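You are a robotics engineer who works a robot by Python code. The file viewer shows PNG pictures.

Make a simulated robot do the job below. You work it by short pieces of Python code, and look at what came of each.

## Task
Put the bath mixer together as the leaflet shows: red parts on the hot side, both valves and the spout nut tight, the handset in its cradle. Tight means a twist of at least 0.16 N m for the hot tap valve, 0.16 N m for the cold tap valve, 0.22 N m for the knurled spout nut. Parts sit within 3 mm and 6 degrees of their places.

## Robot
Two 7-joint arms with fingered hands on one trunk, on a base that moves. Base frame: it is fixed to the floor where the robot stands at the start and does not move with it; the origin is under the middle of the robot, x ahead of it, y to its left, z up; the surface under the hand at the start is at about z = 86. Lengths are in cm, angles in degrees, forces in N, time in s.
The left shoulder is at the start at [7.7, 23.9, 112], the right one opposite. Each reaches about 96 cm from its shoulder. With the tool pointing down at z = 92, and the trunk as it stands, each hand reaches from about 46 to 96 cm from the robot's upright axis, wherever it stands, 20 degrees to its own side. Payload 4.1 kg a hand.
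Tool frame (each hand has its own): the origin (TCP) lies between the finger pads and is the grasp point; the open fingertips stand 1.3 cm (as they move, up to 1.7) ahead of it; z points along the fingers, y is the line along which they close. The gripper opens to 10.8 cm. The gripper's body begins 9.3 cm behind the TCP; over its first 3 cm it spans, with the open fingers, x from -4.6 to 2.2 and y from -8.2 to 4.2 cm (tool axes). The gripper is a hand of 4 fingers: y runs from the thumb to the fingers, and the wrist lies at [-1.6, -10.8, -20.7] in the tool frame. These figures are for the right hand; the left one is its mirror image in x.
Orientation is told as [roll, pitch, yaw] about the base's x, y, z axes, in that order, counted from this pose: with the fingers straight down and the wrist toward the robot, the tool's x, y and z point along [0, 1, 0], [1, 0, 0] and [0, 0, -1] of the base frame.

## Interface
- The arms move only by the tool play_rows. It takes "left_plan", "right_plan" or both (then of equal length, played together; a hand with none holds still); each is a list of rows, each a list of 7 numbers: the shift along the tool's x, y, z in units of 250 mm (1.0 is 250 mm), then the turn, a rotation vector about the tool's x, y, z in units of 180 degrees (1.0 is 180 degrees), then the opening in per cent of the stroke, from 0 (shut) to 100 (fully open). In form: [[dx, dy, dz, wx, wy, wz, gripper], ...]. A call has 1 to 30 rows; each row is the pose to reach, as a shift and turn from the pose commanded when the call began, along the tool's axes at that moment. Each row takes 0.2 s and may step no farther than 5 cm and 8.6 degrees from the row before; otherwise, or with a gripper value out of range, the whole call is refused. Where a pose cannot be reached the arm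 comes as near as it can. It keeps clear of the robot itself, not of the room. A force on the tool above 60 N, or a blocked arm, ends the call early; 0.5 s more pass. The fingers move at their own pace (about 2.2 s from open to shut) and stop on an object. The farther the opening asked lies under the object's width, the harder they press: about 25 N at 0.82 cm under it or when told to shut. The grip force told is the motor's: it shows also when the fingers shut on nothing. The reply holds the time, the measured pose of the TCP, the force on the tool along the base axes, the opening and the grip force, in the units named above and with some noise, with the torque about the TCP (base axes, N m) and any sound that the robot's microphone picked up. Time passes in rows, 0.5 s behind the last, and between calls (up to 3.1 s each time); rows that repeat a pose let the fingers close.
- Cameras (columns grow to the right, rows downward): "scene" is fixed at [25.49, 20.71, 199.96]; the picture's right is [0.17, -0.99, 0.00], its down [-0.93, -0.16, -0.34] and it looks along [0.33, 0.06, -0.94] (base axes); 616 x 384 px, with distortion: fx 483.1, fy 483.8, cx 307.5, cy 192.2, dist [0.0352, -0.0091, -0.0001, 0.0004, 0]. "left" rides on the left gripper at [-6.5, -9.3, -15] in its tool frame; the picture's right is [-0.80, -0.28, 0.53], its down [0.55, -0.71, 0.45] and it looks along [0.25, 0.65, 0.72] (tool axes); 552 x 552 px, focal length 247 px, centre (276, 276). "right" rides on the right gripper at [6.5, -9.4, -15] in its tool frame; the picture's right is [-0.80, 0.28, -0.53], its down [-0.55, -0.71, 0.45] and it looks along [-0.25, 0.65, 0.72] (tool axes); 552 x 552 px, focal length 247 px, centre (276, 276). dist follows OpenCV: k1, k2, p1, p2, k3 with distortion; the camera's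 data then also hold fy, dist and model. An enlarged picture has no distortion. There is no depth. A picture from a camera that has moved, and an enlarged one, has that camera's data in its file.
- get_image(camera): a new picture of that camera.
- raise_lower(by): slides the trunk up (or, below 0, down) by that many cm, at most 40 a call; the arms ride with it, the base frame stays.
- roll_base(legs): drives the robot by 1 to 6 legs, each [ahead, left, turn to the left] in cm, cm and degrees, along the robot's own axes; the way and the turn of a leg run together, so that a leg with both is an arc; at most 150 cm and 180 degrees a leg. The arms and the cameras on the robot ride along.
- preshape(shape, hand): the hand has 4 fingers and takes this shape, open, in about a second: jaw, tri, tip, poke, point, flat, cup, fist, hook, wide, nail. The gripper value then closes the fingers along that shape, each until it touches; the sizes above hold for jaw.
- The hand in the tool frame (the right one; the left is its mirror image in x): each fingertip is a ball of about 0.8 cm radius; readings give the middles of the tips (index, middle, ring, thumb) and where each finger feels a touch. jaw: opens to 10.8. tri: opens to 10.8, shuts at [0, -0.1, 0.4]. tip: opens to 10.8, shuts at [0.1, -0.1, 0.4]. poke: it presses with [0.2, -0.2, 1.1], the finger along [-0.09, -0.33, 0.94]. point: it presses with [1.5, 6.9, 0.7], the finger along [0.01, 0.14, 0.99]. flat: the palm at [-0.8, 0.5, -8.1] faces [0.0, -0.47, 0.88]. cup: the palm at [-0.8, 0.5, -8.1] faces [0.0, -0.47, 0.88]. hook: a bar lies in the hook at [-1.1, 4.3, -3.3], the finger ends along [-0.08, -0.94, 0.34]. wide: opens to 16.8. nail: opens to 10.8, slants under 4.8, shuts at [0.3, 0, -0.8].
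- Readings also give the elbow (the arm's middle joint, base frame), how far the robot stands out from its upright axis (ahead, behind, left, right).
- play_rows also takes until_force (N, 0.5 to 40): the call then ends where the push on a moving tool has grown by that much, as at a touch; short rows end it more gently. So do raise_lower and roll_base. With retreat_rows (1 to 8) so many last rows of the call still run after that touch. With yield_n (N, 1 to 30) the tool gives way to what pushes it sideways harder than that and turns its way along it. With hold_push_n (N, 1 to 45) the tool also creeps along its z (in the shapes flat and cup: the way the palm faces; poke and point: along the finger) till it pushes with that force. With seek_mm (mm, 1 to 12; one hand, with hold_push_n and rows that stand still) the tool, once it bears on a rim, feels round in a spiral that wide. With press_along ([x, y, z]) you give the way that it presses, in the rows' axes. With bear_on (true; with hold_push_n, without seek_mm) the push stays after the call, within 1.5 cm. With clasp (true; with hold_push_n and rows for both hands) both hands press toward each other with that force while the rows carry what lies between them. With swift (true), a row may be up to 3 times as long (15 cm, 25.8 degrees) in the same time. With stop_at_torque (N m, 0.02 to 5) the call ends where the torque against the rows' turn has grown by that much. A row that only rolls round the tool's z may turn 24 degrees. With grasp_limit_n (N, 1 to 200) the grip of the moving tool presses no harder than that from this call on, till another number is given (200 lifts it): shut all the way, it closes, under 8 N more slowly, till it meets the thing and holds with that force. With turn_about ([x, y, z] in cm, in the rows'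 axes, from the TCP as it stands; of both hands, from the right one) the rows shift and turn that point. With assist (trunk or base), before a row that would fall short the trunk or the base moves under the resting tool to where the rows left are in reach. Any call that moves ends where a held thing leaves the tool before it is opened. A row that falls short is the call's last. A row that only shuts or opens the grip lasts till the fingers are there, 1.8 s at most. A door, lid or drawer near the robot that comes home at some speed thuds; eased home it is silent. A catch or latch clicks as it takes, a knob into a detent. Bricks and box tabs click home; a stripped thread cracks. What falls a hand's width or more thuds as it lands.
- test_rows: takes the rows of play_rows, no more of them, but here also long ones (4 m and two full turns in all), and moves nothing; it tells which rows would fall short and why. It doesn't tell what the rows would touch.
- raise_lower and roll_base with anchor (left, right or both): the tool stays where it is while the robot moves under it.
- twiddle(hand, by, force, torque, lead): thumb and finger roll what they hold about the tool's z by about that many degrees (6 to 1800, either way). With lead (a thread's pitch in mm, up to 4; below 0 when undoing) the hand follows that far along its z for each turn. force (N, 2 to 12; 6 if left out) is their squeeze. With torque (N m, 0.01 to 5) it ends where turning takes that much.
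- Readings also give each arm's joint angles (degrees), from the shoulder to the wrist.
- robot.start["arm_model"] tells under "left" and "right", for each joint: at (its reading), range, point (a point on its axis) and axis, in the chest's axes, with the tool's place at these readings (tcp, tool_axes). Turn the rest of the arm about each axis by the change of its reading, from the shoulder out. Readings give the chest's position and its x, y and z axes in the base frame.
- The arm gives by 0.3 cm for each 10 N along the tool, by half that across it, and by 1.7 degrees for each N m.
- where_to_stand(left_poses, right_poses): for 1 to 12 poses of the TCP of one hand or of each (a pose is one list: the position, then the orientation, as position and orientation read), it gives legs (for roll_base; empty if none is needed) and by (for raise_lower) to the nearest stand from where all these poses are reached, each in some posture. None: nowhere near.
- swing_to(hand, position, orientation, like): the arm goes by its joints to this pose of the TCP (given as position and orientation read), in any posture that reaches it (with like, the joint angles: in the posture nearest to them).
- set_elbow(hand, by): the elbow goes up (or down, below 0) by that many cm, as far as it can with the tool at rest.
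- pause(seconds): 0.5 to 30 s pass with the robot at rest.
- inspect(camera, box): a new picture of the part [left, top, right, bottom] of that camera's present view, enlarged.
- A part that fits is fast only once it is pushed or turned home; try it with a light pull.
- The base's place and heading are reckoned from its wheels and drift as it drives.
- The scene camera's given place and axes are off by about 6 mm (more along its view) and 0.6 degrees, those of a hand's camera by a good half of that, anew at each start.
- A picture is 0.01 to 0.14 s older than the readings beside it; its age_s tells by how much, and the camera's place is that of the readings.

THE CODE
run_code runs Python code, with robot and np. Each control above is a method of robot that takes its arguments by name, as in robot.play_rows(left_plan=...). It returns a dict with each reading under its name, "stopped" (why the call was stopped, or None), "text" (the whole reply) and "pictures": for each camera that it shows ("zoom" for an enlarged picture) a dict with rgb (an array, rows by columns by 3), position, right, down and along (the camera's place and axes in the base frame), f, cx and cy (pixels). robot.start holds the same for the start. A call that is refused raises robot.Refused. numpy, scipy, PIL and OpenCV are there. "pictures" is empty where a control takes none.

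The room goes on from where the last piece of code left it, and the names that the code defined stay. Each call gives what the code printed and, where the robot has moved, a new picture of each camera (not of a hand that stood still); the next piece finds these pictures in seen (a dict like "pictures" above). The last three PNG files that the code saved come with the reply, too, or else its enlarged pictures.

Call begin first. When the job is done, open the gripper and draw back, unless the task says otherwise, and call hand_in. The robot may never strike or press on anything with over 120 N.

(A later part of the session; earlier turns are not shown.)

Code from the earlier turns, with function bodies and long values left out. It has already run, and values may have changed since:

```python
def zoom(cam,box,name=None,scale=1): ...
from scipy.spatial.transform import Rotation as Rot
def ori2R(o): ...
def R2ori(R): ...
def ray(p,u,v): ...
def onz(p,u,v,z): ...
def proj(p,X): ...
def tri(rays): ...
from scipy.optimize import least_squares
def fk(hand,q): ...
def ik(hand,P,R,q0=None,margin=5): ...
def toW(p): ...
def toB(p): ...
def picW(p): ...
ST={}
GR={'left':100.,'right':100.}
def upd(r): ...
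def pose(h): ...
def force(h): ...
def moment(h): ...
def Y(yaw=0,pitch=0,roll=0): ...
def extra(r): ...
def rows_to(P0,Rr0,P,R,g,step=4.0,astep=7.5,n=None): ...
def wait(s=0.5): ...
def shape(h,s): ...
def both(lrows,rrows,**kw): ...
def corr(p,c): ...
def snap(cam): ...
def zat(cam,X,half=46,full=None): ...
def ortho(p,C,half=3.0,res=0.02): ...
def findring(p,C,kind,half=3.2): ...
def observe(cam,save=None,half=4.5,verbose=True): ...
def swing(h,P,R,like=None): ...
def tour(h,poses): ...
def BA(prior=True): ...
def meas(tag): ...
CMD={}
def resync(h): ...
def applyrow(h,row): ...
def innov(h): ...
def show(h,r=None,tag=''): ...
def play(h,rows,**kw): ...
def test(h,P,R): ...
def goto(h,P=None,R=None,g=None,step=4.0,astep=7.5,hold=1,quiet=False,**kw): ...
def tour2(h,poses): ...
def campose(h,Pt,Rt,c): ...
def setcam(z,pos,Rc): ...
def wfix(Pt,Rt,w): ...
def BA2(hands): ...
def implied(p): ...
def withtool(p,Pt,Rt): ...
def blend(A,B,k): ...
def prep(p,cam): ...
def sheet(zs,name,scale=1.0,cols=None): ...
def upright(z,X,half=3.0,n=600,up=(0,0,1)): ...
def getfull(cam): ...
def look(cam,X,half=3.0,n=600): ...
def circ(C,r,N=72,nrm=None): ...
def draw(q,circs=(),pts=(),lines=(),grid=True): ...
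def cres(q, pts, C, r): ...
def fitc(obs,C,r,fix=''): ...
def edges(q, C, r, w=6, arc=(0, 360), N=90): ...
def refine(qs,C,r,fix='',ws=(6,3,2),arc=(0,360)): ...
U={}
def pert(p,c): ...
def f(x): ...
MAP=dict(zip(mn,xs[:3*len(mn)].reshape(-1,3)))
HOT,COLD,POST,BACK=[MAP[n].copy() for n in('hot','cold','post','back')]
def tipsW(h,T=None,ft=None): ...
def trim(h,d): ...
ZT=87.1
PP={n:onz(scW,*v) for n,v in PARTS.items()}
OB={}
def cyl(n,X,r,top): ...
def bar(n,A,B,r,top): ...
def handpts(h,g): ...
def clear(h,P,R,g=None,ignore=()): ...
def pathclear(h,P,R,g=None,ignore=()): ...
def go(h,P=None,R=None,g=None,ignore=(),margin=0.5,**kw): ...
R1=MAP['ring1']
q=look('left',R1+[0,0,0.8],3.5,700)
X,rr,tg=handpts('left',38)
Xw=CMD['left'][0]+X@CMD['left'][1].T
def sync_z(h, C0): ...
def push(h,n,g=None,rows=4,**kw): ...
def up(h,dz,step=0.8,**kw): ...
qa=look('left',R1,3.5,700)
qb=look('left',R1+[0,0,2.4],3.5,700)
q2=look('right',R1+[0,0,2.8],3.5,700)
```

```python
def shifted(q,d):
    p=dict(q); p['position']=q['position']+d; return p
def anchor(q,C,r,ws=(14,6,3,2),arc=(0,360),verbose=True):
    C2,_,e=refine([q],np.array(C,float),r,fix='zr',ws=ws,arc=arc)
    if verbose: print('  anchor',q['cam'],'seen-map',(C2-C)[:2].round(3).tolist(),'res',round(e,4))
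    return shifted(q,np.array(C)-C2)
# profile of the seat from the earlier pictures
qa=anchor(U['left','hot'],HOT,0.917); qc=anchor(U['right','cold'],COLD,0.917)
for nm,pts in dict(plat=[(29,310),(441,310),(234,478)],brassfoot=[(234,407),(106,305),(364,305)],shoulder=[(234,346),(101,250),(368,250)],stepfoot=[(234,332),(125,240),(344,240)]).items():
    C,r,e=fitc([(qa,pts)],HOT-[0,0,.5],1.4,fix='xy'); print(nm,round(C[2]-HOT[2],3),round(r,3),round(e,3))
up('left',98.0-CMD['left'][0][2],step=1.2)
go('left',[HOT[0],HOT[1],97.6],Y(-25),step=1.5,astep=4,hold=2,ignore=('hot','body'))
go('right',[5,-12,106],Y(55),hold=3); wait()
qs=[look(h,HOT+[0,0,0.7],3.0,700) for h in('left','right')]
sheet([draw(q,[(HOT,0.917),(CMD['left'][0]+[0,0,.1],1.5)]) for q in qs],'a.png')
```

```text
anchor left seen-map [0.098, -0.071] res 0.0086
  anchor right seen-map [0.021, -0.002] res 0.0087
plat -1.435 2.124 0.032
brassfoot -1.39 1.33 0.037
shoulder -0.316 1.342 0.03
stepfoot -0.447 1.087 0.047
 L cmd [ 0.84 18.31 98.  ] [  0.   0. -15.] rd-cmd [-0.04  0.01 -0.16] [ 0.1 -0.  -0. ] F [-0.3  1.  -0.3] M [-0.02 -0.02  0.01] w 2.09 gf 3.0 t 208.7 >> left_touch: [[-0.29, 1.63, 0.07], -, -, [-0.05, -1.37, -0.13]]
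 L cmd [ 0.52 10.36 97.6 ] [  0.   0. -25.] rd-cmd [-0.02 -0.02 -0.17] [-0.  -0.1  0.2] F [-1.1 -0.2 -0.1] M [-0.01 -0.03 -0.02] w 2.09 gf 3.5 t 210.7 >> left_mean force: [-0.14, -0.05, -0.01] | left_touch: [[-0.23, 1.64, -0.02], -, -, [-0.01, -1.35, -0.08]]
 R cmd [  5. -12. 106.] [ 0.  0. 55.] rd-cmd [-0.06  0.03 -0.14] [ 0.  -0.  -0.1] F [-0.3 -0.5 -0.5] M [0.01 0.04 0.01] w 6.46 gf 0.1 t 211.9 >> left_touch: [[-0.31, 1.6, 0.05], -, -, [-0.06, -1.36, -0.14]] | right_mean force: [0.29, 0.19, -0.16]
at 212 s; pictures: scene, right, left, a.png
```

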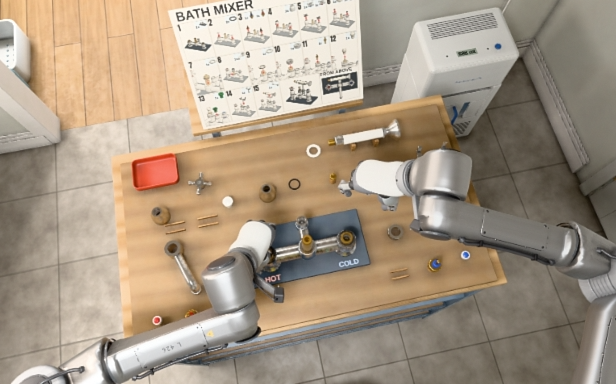

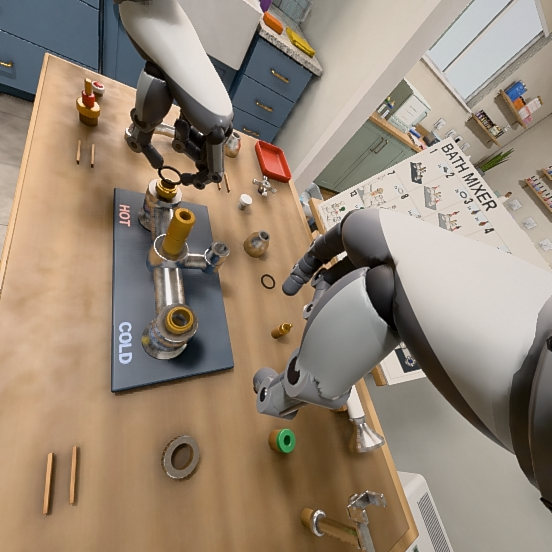

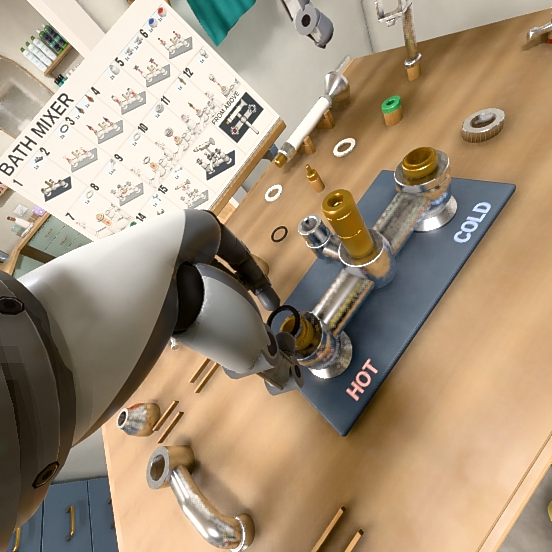

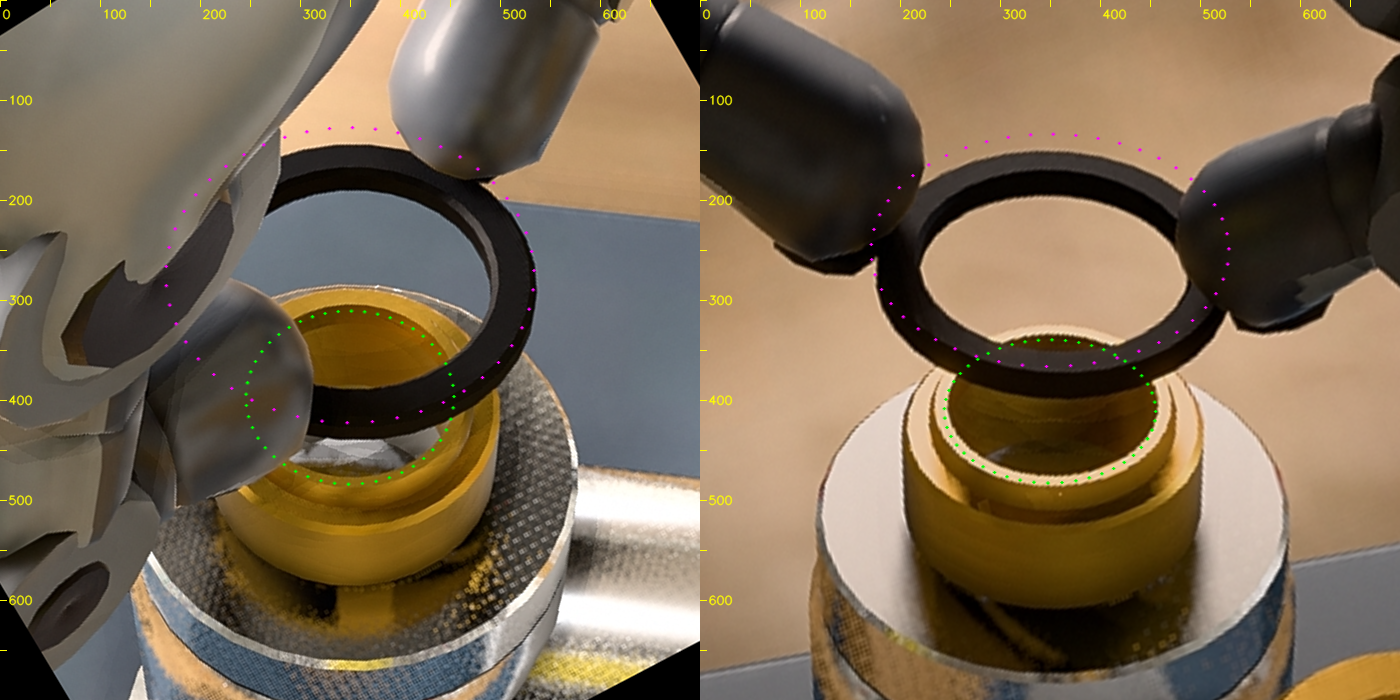

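```python
def fitc(obs,C,r,fix=''):
    x0=np.r_[C,r]; fr=[i for i,k in enumerate('xyzr') if k not in fix]
    def f(y):
        x=x0.copy(); x[fr]+=y; return np.concatenate([cres(q,p,x[:3],x[3]) for q,p in obs])
    s=least_squares(f,np.zeros(len(fr)),method='lm',diff_step=None) if sum(len(p) for q,p in obs)>=len(fr) else None
    y=s.x
    for it in range(4):
        e=f(y); w=1/np.sqrt(1+(e/max(0.008,1.5*np.median(np.abs(e))))**2)
        y=least_squares(lambda y:f(y)*w,y,method='lm').x
    x=x0.copy(); x[fr]+=y
    return x[:3],x[3],float(np.median(np.abs(f(y))))
def down(h,dz,until=2.5,step=0.15,**kw):
    C0=[a.copy() for a in CMD[h]]
    n=int(np.clip(np.ceil(dz/step),1,28))
    rows=rows_to(*CMD[h],CMD[h][0]-[0,0,dz],CMD[h][1],GR[h],n=n)
    r=play(h,rows+[rows[-1]]*2,until_force=until,**kw)
    if r['stopped']: sync_z(h,C0)
    show(h,r,'down'); return r
def pair(X,half=3.0,circs=(),name='a.png',cams=('left','right'),n=700,pts=()):
    qs=[look(h,X,half,n) for h in cams]; sheet([draw(q,circs,pts) for q in qs],name); return qs
down('left',1.2)
pair(HOT,2.6,name='a.png')
down('left',0.6,step=0.08)
pair(HOT,2.6,name='b.png')
```

```text
down L cmd [ 0.52 10.36 96.4 ] [  0.   0. -25.] rd-cmd [-0.11  0.05 -0.16] [-0.1 -0.   0.2] F [-0.7  0.3 -0.2] M [-0.01  0.    0.01] w 2.18 gf 2.7 t 214.5 >> left_mean force: [-0.03, -0.36, -0.24] | left_touch: [[-0.29, 1.55, -0.01], -, -, [-0.01, -1.56, -0.05]]
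down L cmd [ 0.52 10.36 95.67] [  0.   0. -25.] rd-cmd [0.1  0.04 0.  ] [-0.1 -0.   0.2] F [0.4 0.1 0.3] M [-0.   -0.01 -0.02] w 2.27 gf 2.8 t 216.9 >> left_mean force: [0.01, -0.55, 3.55] | left_touch: [[-0.36, 1.53, -0.05], -, -, [-0.01, -1.52, -0.06]] | stopped in row 10 (left hand): the force on the tool changed by as much as was asked; the commanded pose now lies on the row's line, as far along as the tool got
at 217 s; pictures: scene, left, a.png, b.png
```

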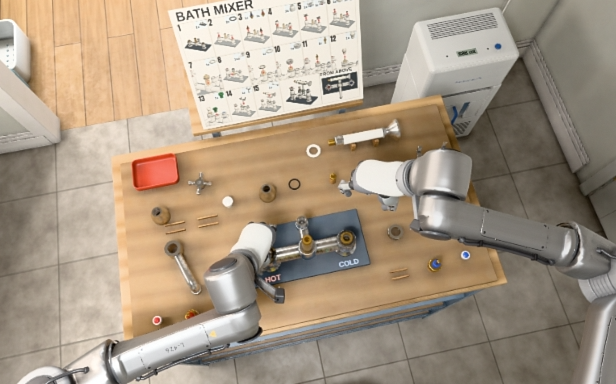

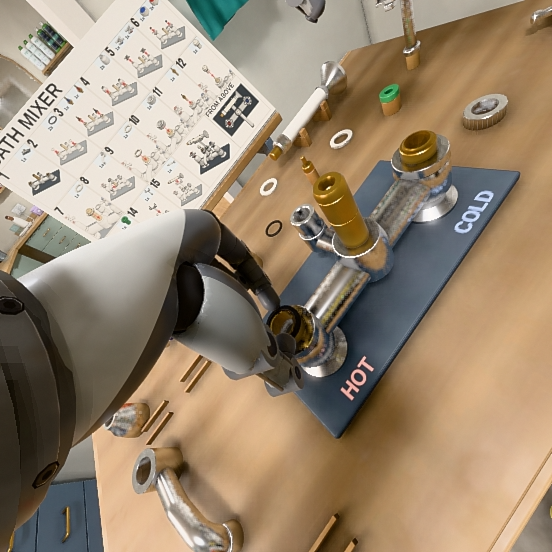

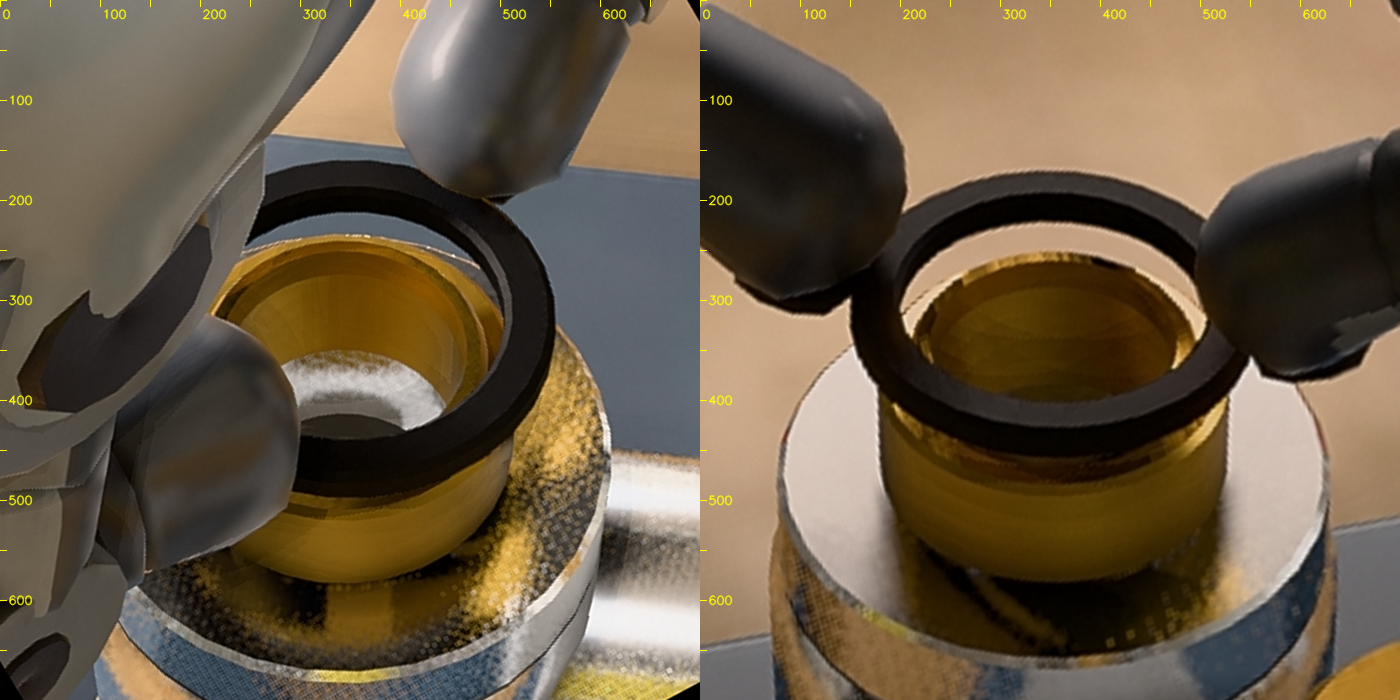

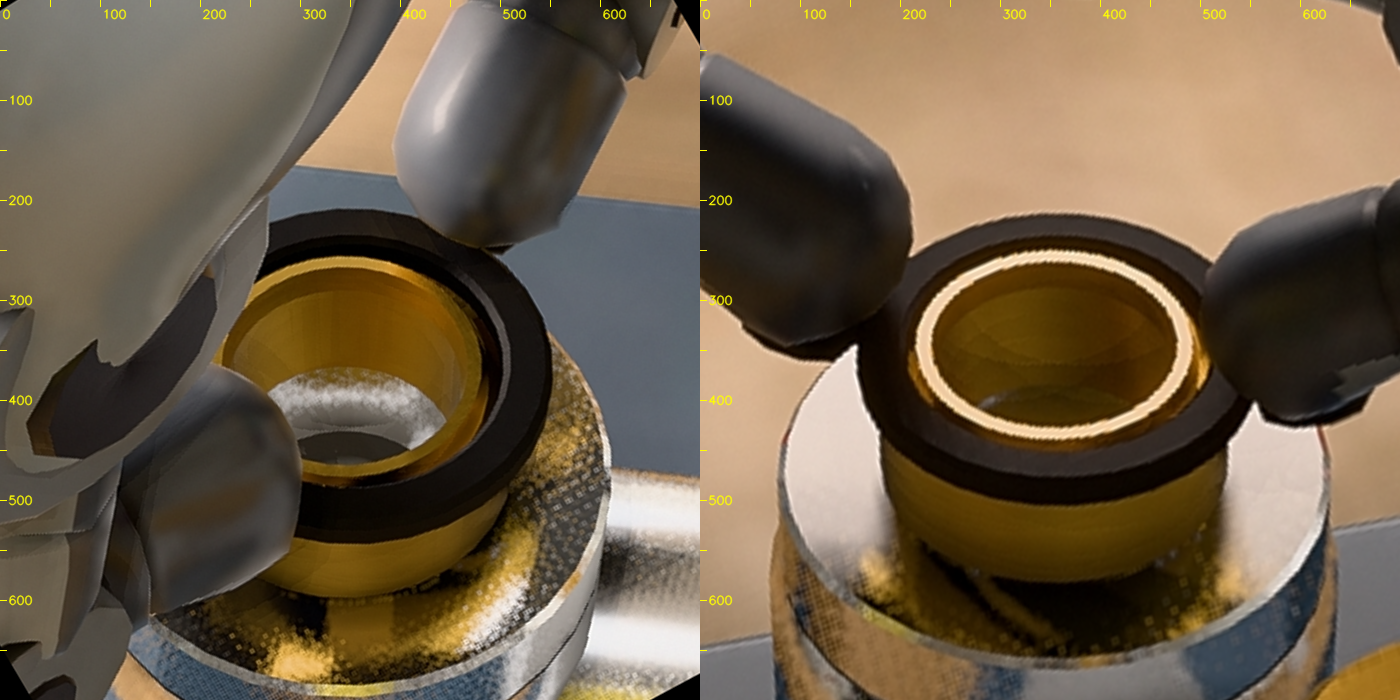

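```python
def grip(h,g,n=2,**kw):
    r=play(h,[[0,0,0,0,0,0,g]]*n,**kw); show(h,r,'grip'); return r
grip('left',34)
up('left',5,step=1.0)
go('left',[4,20,104],Y(-35),hold=2)
pair(HOT,2.6,name='a.png')
R2=MAP['ring2']
for yw in(-20,0,20,40):
    print(yw,clear('right',[R2[0],R2[1],ZT],Y(yw),38),test('right',[R2[0],R2[1],ZT],Y(yw)).split('\n')[0])
    print(-yw,clear('left',[R2[0],R2[1],ZT],Y(-yw),38),test('left',[R2[0],R2[1],ZT],Y(-yw)).split('\n')[0])
```

```text
grip L cmd [ 0.52 10.36 95.67] [  0.   0. -25.] rd-cmd [-0.13 -0.08  0.22] [-0.1 -0.   0.2] F [ 0.3  0.3 -0.9] M [0.04 0.04 0.02] w 3.72 gf 0.2 t 218.9 >> left_mean force: [-0.01, -0.11, 0.32]
 L cmd [  0.52  10.36 100.67] [  0.   0. -25.] rd-cmd [ 0.02 -0.04  0.21] [-0.1 -0.   0.2] F [ 0.4  0.1 -0.3] M [ 0.01 -0.04  0.02] w 3.72 gf 0.0 t 220.4 
 L cmd [  4.  20. 104.] [  0.   0. -35.] rd-cmd [ 0.09 -0.19  0.11] [-0.3 -0.3 -0. ] F [ 0.2 -0.2  0.1] M [0.02 0.03 0.01] w 3.72 gf 0.1 t 221.5 >> left_mean force: [0.37, 0.08, -0.5]
-20 [(2.55, 'shr2', 'thumb2'), (2.97, 'back', 'palm'), (3.67, 'post', 'wrist')] every row is in reach
20 [(1.2, 'shr2', 'ring'), (2.9, 'back', 'palm'), (3.76, 'post', 'wrist')] every row is in reach
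0 [(3.39, 'back', 'wrist1'), (3.58, 'post', 'wrist'), (4.0, 'shr2', 'thumb')] every row is in reach
0 [(1.24, 'shr2', 'ring'), (3.32, 'back', 'wrist1'), (3.51, 'post', 'wrist')] every row is in reach
20 [(3.78, 'post', 'cam'), (3.98, 'back', 'palm'), (4.01, 'shr2', 'index2')] every row is in reach
-20 [(1.4, 'shr2', 'ring'), (3.85, 'back', 'palm'), (3.96, 'post', 'cam')] every row is in reach
40 [(2.59, 'shr2', 'index2'), (3.13, 'post', 'cam'), (3.91, 'back', 'cam')] every row is in reach
-40 [(0.32, 'shr2', 'thumb2'), (3.06, 'post', 'cam'), (3.9, 'back', 'cam')] every row is in reach
at 222 s; pictures: scene, left, a.png
```

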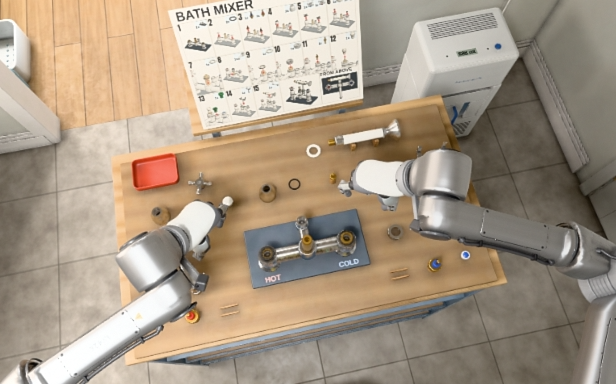

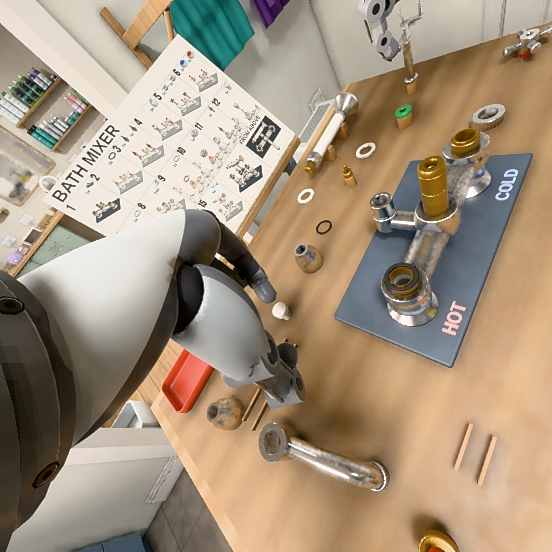

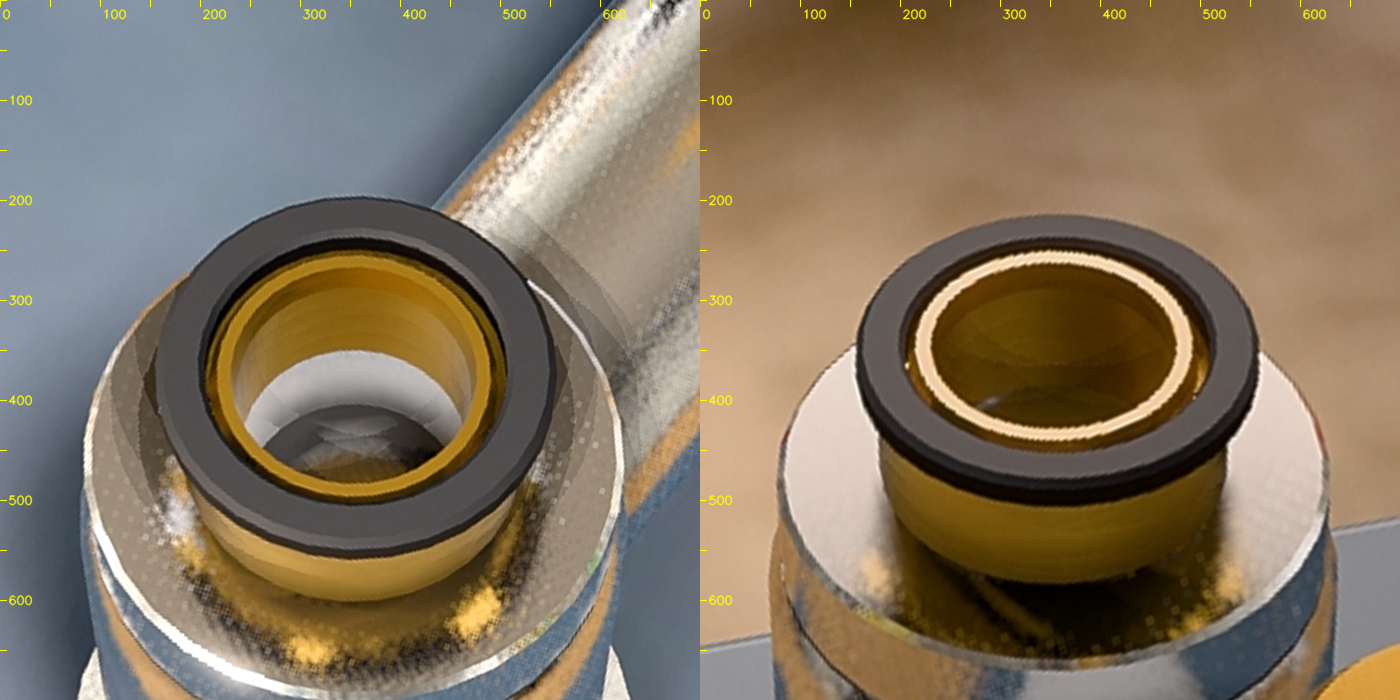

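```python
VAR={'left':np.array([.03,.03,.1])**2,'right':np.array([.03,.03,.03])**2}
def filt(h):
    if np.linalg.norm(force(h))>2.5: return
    dp,dw=innov(h)
    if np.abs(dp).max()>0.6: print('!! large innovation',h,dp); return
    VAR[h]=VAR[h]+0.008**2; k=VAR[h]/(VAR[h]+0.1**2); CMD[h][0]=CMD[h][0]+k*dp; VAR[h]=VAR[h]*(1-k)
    CMD[h][1]=Rot.from_rotvec(np.radians(dw)*0.06).as_matrix()@CMD[h][1]
def resync(h):
    P,R=pose(h); CMD[h]=[P.copy(),R.copy()]; VAR[h]=np.full(3,0.1**2)
def sync_z(h,C0):
    P,R=pose(h); CMD[h]=[np.array([C0[0][0],C0[0][1],P[2]]),C0[1].copy()]; VAR[h]=np.array([.03,.03,.12])**2
FREE={'left':True,'right':True}
def play(h,rows,**kw):
    rows=[[float(x) for x in r] for r in rows]
    r=upd(robot.play_rows(**{h+'_plan':rows},**kw)); GR[h]=rows[-1][6]
    if r['stopped'] or 'short' in r['text'] or any(k in kw for k in('hold_push_n','yield_n','seek_mm')):
        resync(h)
    else:
        applyrow(h,rows[-1])
        if np.linalg.norm(rows[-1][:3])*25>1.5: filt(h)
    return r
go('right',[R2[0],R2[1],106],Y(15),g=38)
go('right',[R2[0],R2[1],ZT+1.5],hold=3); wait()
q=look('right',R2+[0,0,0.5],3.5,700)
b,im=findring(q,R2,'black',3.0); print(b and (b[0]-R2,b[1:]))
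sheet([draw(q,[(R2+[0,0,.1],1.5)],pts=[q['T'][0]])],'a.png')
```

```text
R cmd [ 18.82   1.09 106.  ] [ 0.  0. 15.] rd-cmd [-0.13 -0.01  0.03] [ 0.3  0.2 -0.1] F [ 0.2  0.2 -0.5] M [ 0.03 -0.03 -0.03] w 3.96 gf 0.1 t 223.4 
 R cmd [18.82  1.1  88.61] [ 0.  0. 15.] rd-cmd [-0.12  0.02  0.15] [ 0.3  0.1 -0.1] F [ 0.6 -0.2 -0.5] M [-0.04 -0.02  0.03] w 3.97 gf 0.1 t 225.8 >> right_mean force: [0.12, 0.08, -0.15]
None
at 226 s; pictures: scene, right, a.png
```

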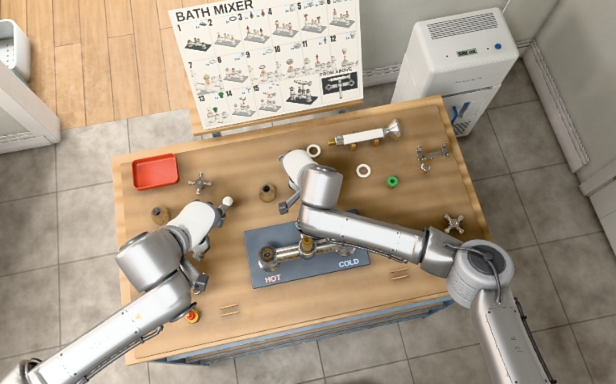

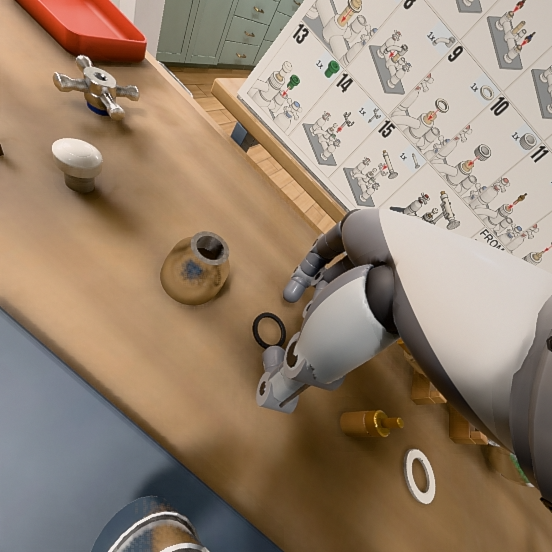

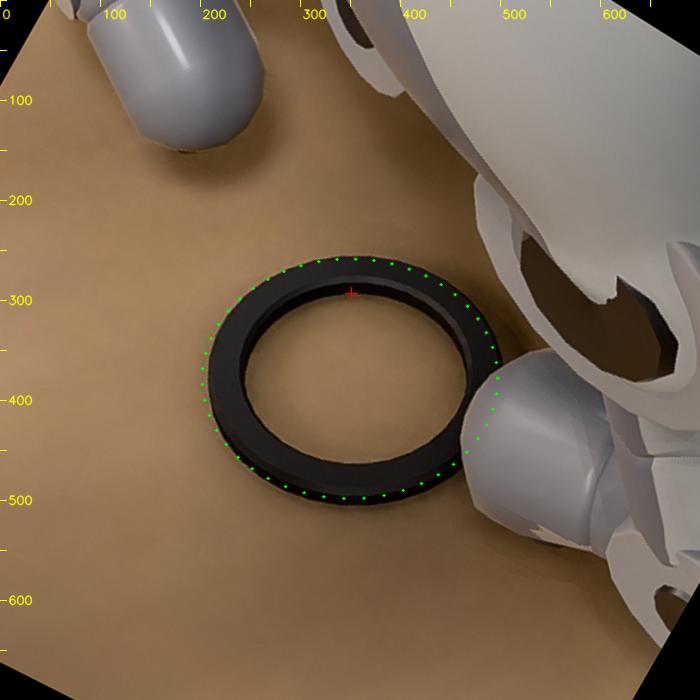

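```python
def tool(h,d): return CMD[h][1]@np.array(d,float)
goto('right',np.r_[R2[:2],ZT+0.5]+tool('right',[-0.15,0,0]),step=0.8,hold=2)
push('right',3,rows=8)
push('right',3,g=0,rows=8,grasp_limit_n=5)
up('right',2.4,hold=2)
qb=look('right',CMD['right'][0],3.5,700); sheet([draw(qb,pts=[qb['T'][0]])],'a.png')
```

```text
R cmd [18.87  0.95 87.6 ] [ 0.  0. 15.] rd-cmd [-0.12 -0.14  0.02] [ 0.2 -0.1 -0.2] F [ 0.5 -0.4  0.1] M [0.   0.03 0.  ] w 3.97 gf 0.0 t 227.2 >> right_mean force: [-0.06, -0.09, -0.04]
push R cmd [18.87  0.95 87.19] [ 0.  0. 15.] rd-cmd [ 0.07 -0.04  0.  ] [ 0.3 -0.1 -0.2] F [ 0.1 -0.1  2.5] M [ 0.07 -0.07 -0.04] w 4.12 gf 0.1 t 229.2 >> right_mean force: [0.24, -0.24, 1.98] | right_touch: [[0.39, 2.49, 0.13], -, -, -]
push R cmd [18.87  0.95 87.2 ] [ 0.  0. 15.] rd-cmd [ 0.05 -0.03  0.  ] [ 0.3 -0.  -0.2] F [0.7 1.1 3.3] M [ 0.06 -0.03  0.01] w 2.38 gf 5.4 t 231.6 >> right_mean force: [0.23, 0.75, 3.08] | right_touch: [[0.17, 1.53, -0.24], -, -, [0.16, -1.46, -0.15]]
 R cmd [18.86  0.95 89.53] [ 0.1  0.  15. ] rd-cmd [-0.11 -0.01 -0.04] [ 0.3  0.1 -0.1] F [-0.1 -0.4  0.5] M [0.   0.   0.01] w 1.99 gf 3.0 t 232.9 >> right_mean force: [-0.47, 0.14, 0.27] | right_touch: [[0.17, 1.55, 0.05], -, -, [0.24, -1.34, 0.01]]
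at 233 s; pictures: scene, right, a.png
```

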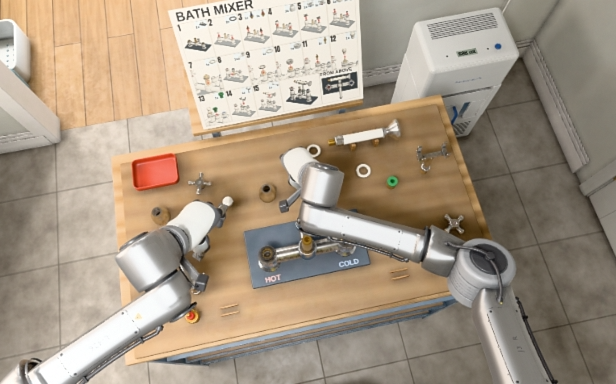

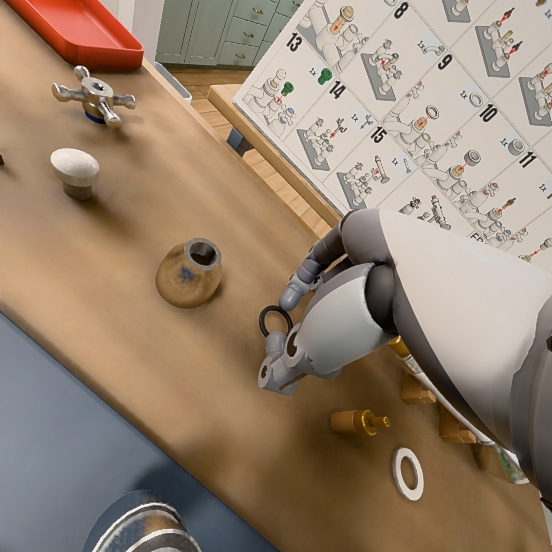

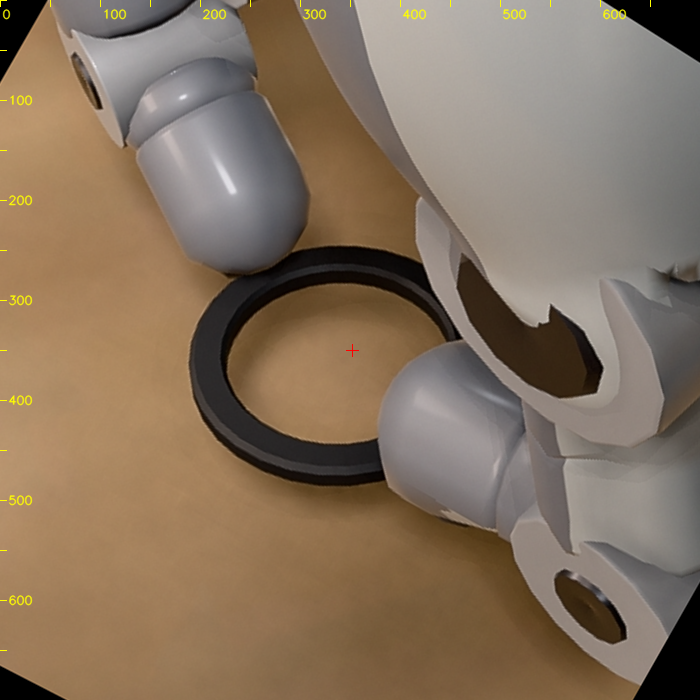

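```python
up('right',104-CMD['right'][0][2],step=1.5)
go('right',[COLD[0]+3,COLD[1]-1,104],Y(25),step=2,astep=4)
go('right',np.r_[COLD[:2],97.5]-Y(25)@np.array([0.13,0,0]),Y(25),step=1.5,hold=2,ignore=('cold','body'))
go('left',[5,14.7,106],Y(-55),g=60,hold=3); wait()
qs=pair(COLD+[0,0,0.7],3.0,[(COLD,0.917),(CMD['right'][0]+tool('right',[.13,0,0]),1.5)])
```

```text
R cmd [ 18.87   0.95 104.07] [ 0.1 -0.  15. ] rd-cmd [ 0.03 -0.02  0.11] [ 0.2 -0.  -0.1] F [-0.3 -0.1  0.4] M [-0.   -0.01 -0.01] w 2.05 gf 2.8 t 235.3 >> right_touch: [[0.12, 1.69, 0.03], -, -, [0.2, -1.42, 0.0]]
 R cmd [  3.71  -8.67 103.98] [-0.  0. 25.] rd-cmd [-0.06 -0.05 -0.07] [-0.1  0.  -0.2] F [-0.7 -0.1  0.2] M [-0.02 -0.02 -0.03] w 1.91 gf 2.9 t 237.8 >> right_touch: [[0.09, 1.67, 0.01], -, -, [0.22, -1.38, 0.02]]
 R cmd [ 0.77 -7.78 97.5 ] [-0.  0. 25.] rd-cmd [-0.03  0.04 -0.01] [-0.1  0.  -0.2] F [ 0.3  0.7 -0.1] M [ 0.02 -0.03  0.01] w 1.96 gf 2.7 t 239.3 >> right_mean force: [-0.32, -0.16, 0.32] | right_touch: [[0.09, 1.55, -0.07], -, -, [0.25, -1.28, 0.01]]
 L cmd [  5.    14.7  106.11] [ -0.  -0. -55.] rd-cmd [0.04 0.03 0.1 ] [-0.2  0.2 -0.1] F [-0.  -0.1 -0.2] M [-0.03  0.06 -0.01] w 6.44 gf 0.1 t 240.6 >> left_mean force: [-0.05, -0.51, 0.15] | right_touch: [[0.14, 1.51, 0.03], -, -, [0.18, -1.43, -0.02]]
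at 241 s; pictures: scene, right, left, a.png
```

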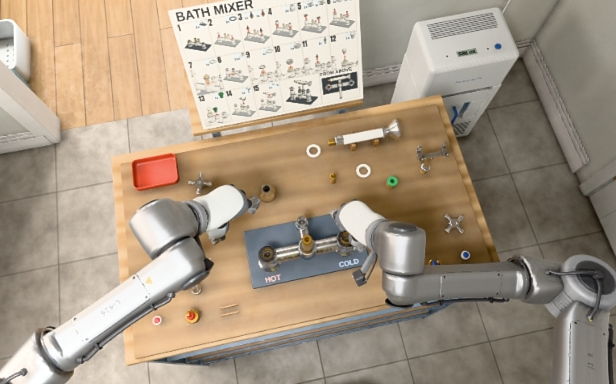

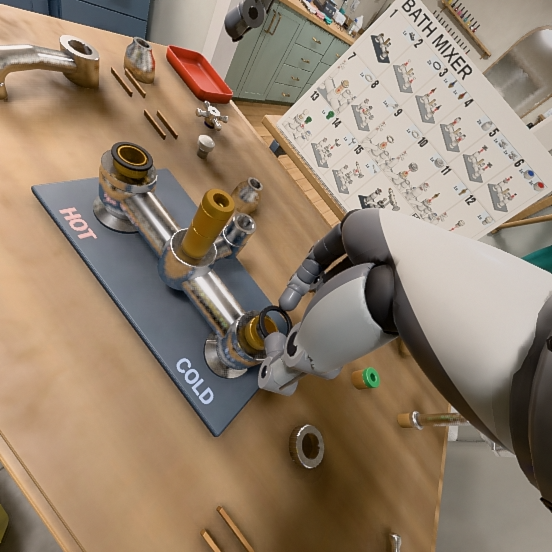

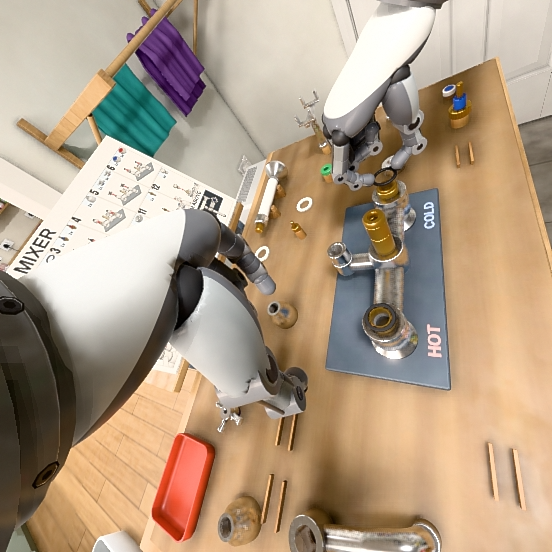

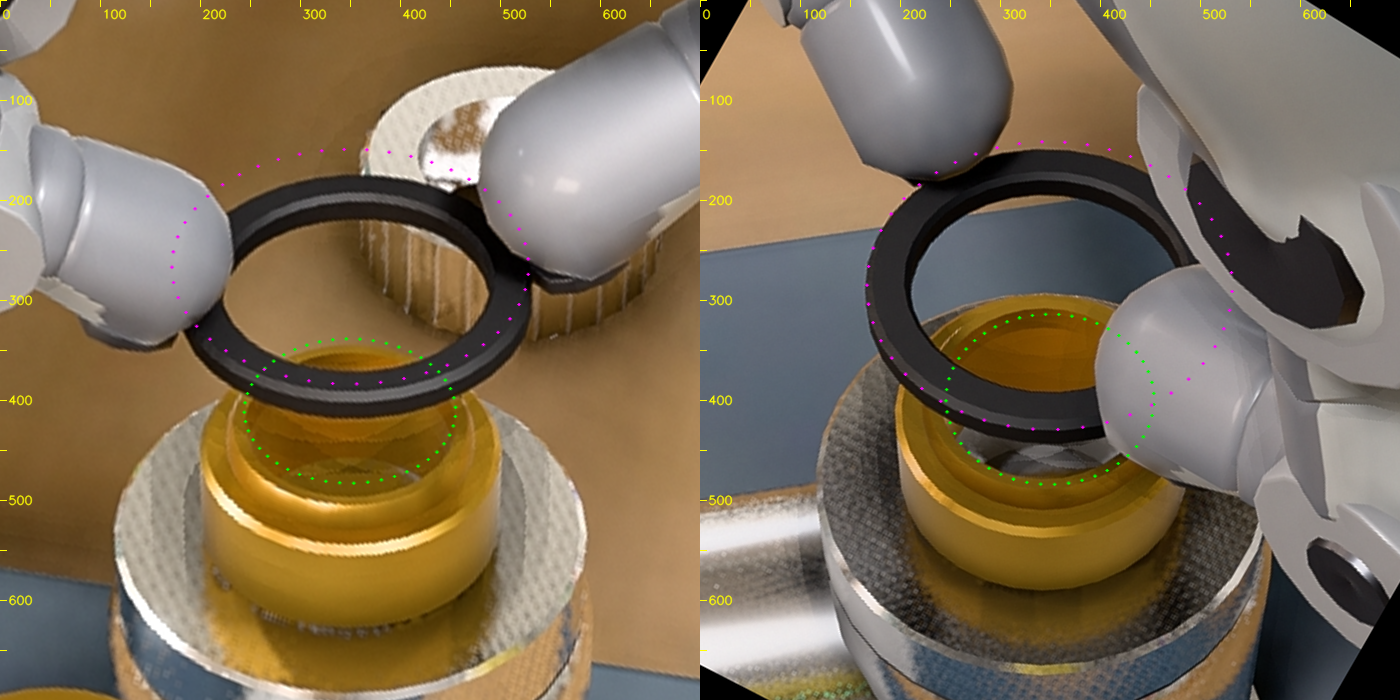

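```python
def offs(qs,px):
    A=np.array([q['right'][:2] for q in qs]); b=np.array([p*2*q['half']/q['rgb'].shape[0] for q,p in zip(qs,px)])
    return np.r_[np.linalg.lstsq(A,b,rcond=None)[0],0]
d=offs(qs,[5,3]); print(d)
goto('right',CMD['right'][0]-d-[0,0,1.1],step=0.3,hold=2)
pair(COLD,2.6,name='a.png')
down('right',0.8,step=0.08)
pair(COLD,2.6,name='b.png')
```

```text
[-0.04 -0.02  0.  ]
 R cmd [ 0.81 -7.76 96.4 ] [-0.  0. 25.] rd-cmd [-0.07 -0.   -0.04] [-0.1  0.  -0.2] F [-0.3  0.  -0.4] M [ 0.    0.   -0.04] w 1.96 gf 3.0 t 243.2 >> right_mean force: [-0.04, 0.11, -0.08] | right_touch: [[0.06, 1.61, -0.01], -, -, [0.13, -1.42, 0.02]]
down R cmd [ 0.81 -7.76 96.08] [-0.  0. 25.] rd-cmd [-0.19 -0.06  0.  ] [-0.1 -0.  -0.2] F [-0.3 -1.1  1.1] M [-0.01 -0.02  0.02] w 1.95 gf 2.5 t 245.2 >> right_touch: [[0.13, 1.6, 0.06], -, -, [0.22, -1.45, 0.01]] | stopped in row 8 (right hand): the force on the tool changed by as much as was asked; the commanded pose now lies on the row's line, as far along as the tool got
at 245 s; pictures: scene, right, a.png, b.png
```

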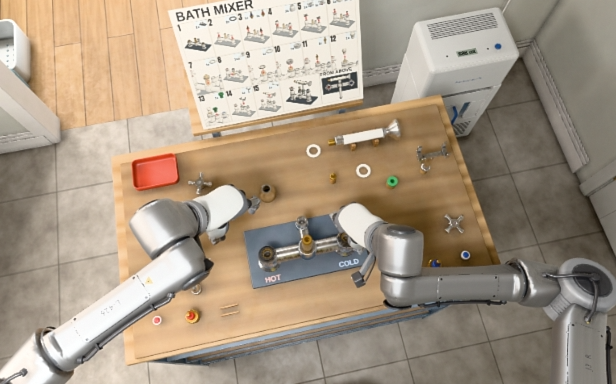

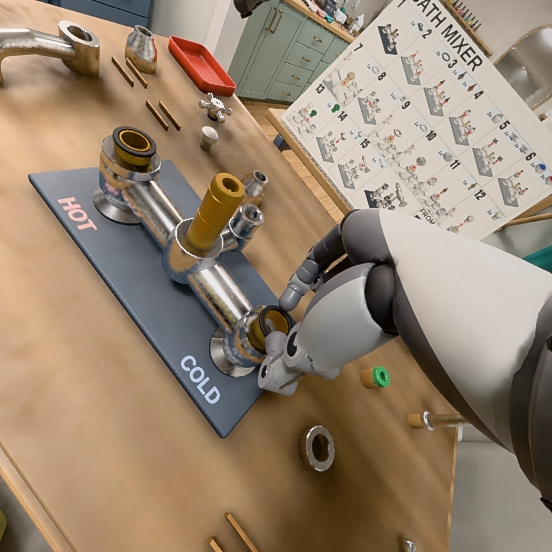

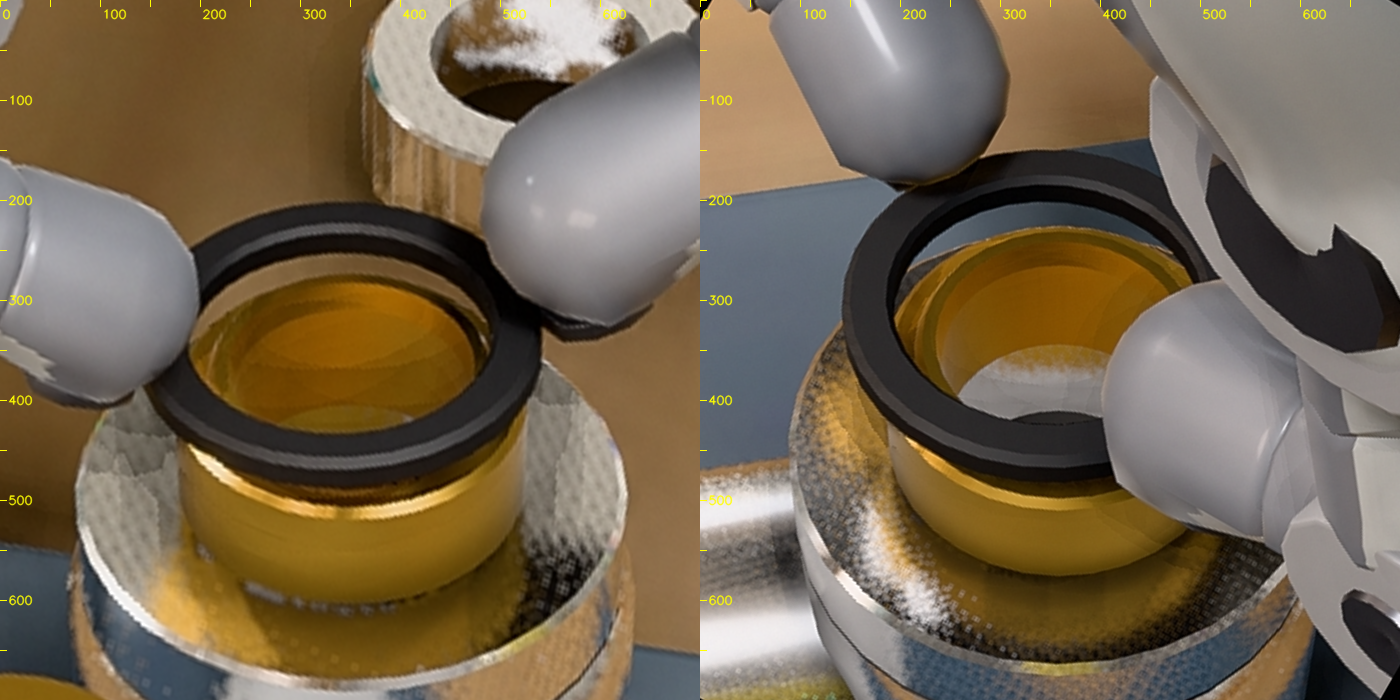

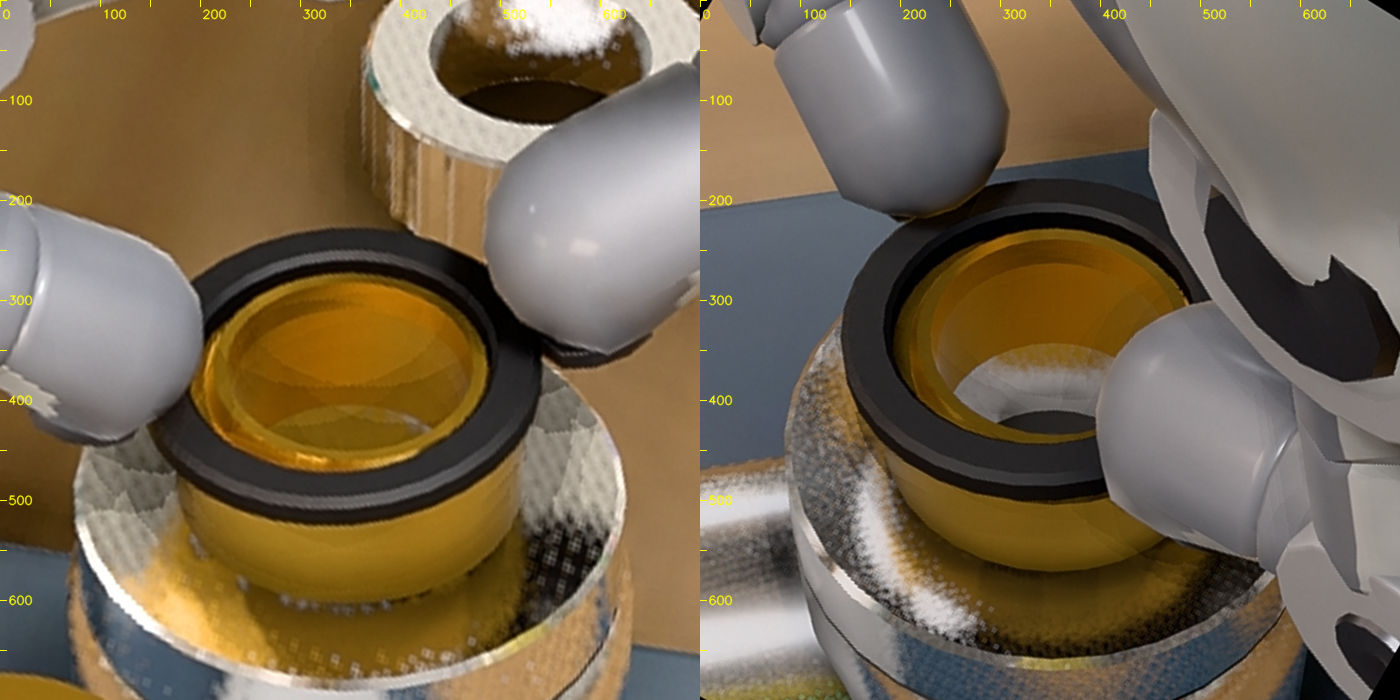

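```python
d=offs(qs,[-7,-6]); print(d)
goto('right',CMD['right'][0]-d,hold=2)
down('right',0.4,step=0.05)
pair(COLD,2.6,name='a.png')
```

```text
[0.05 0.04 0.  ]
 R cmd [ 0.75 -7.8  96.08] [-0.  0. 25.] rd-cmd [-0.15 -0.05 -0.02] [-0.1 -0.  -0.2] F [-0.4  1.4  2.2] M [ 0.01 -0.03  0.03] w 1.94 gf 3.1 t 246.2 >> right_mean force: [-0.13, 0.79, 2.3] | right_touch: [[0.05, 1.63, 0.11], -, -, [0.26, -1.45, 0.11]]
down R cmd [ 0.75 -7.8  96.02] [-0.  0. 25.] rd-cmd [-0.04 -0.05  0.  ] [-0.1 -0.  -0.2] F [-0.7 -0.2  0.4] M [ 0.02 -0.02  0.01] w 2.02 gf 4.0 t 247.5 >> right_touch: [[0.09, 1.6, 0.11], -, -, [0.14, -1.47, -0.11]] | stopped in row 4 (right hand): the force on the tool changed by as much as was asked; the commanded pose now lies on the row's line, as far along as the tool got
at 248 s; pictures: scene, a.png
```

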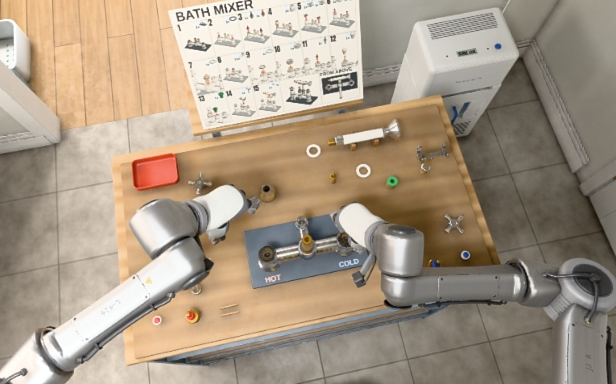

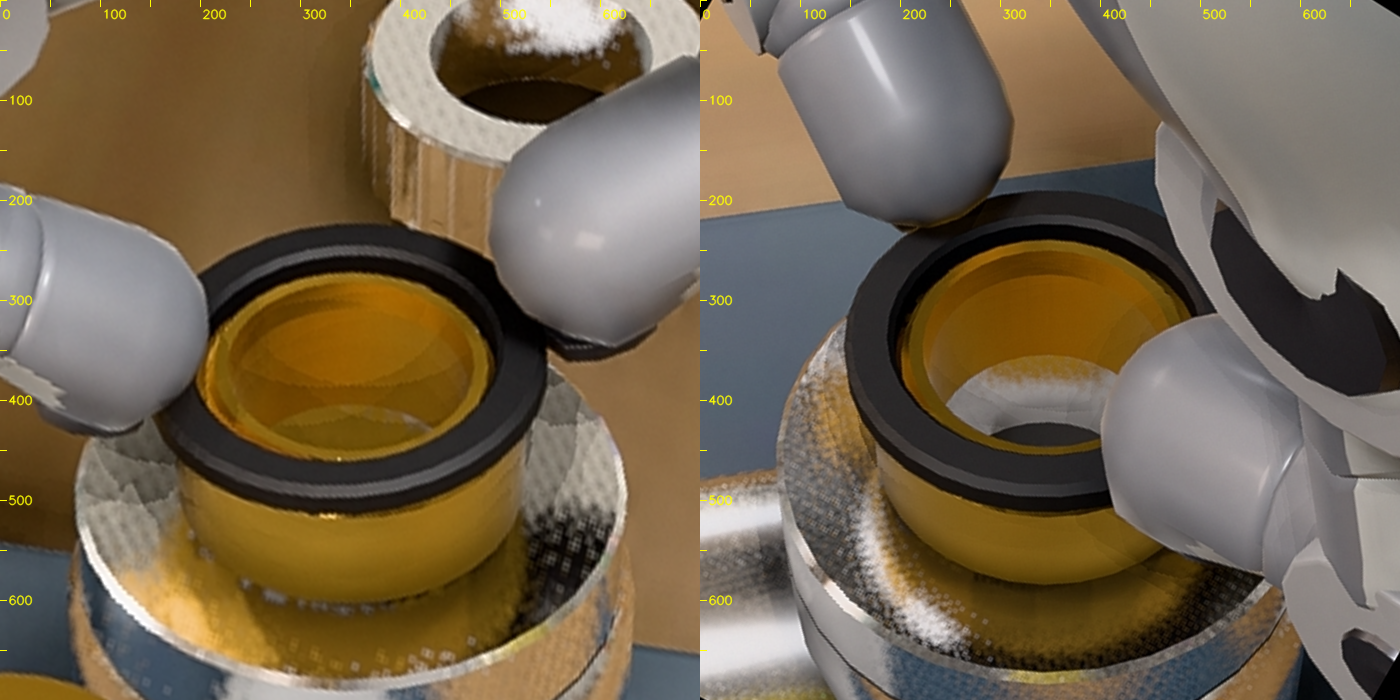

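```python
down('right',0.45,step=0.05)
pair(COLD,2.6,name='a.png')
```

```text
down R cmd [ 0.75 -7.8  95.9 ] [-0.  0. 25.] rd-cmd [-0.   -0.02  0.  ] [-0.1 -0.  -0.2] F [-0.6 -0.3  2.5] M [-0.02  0.02  0.02] w 2.02 gf 4.1 t 249.2 >> right_touch: [[0.07, 1.59, 0.05], -, -, [0.23, -1.43, -0.01]] | stopped in row 6 (right hand): the force on the tool changed by as much as was asked; the commanded pose now lies on the row's line, as far along as the tool got
at 249 s; pictures: scene, a.png
```

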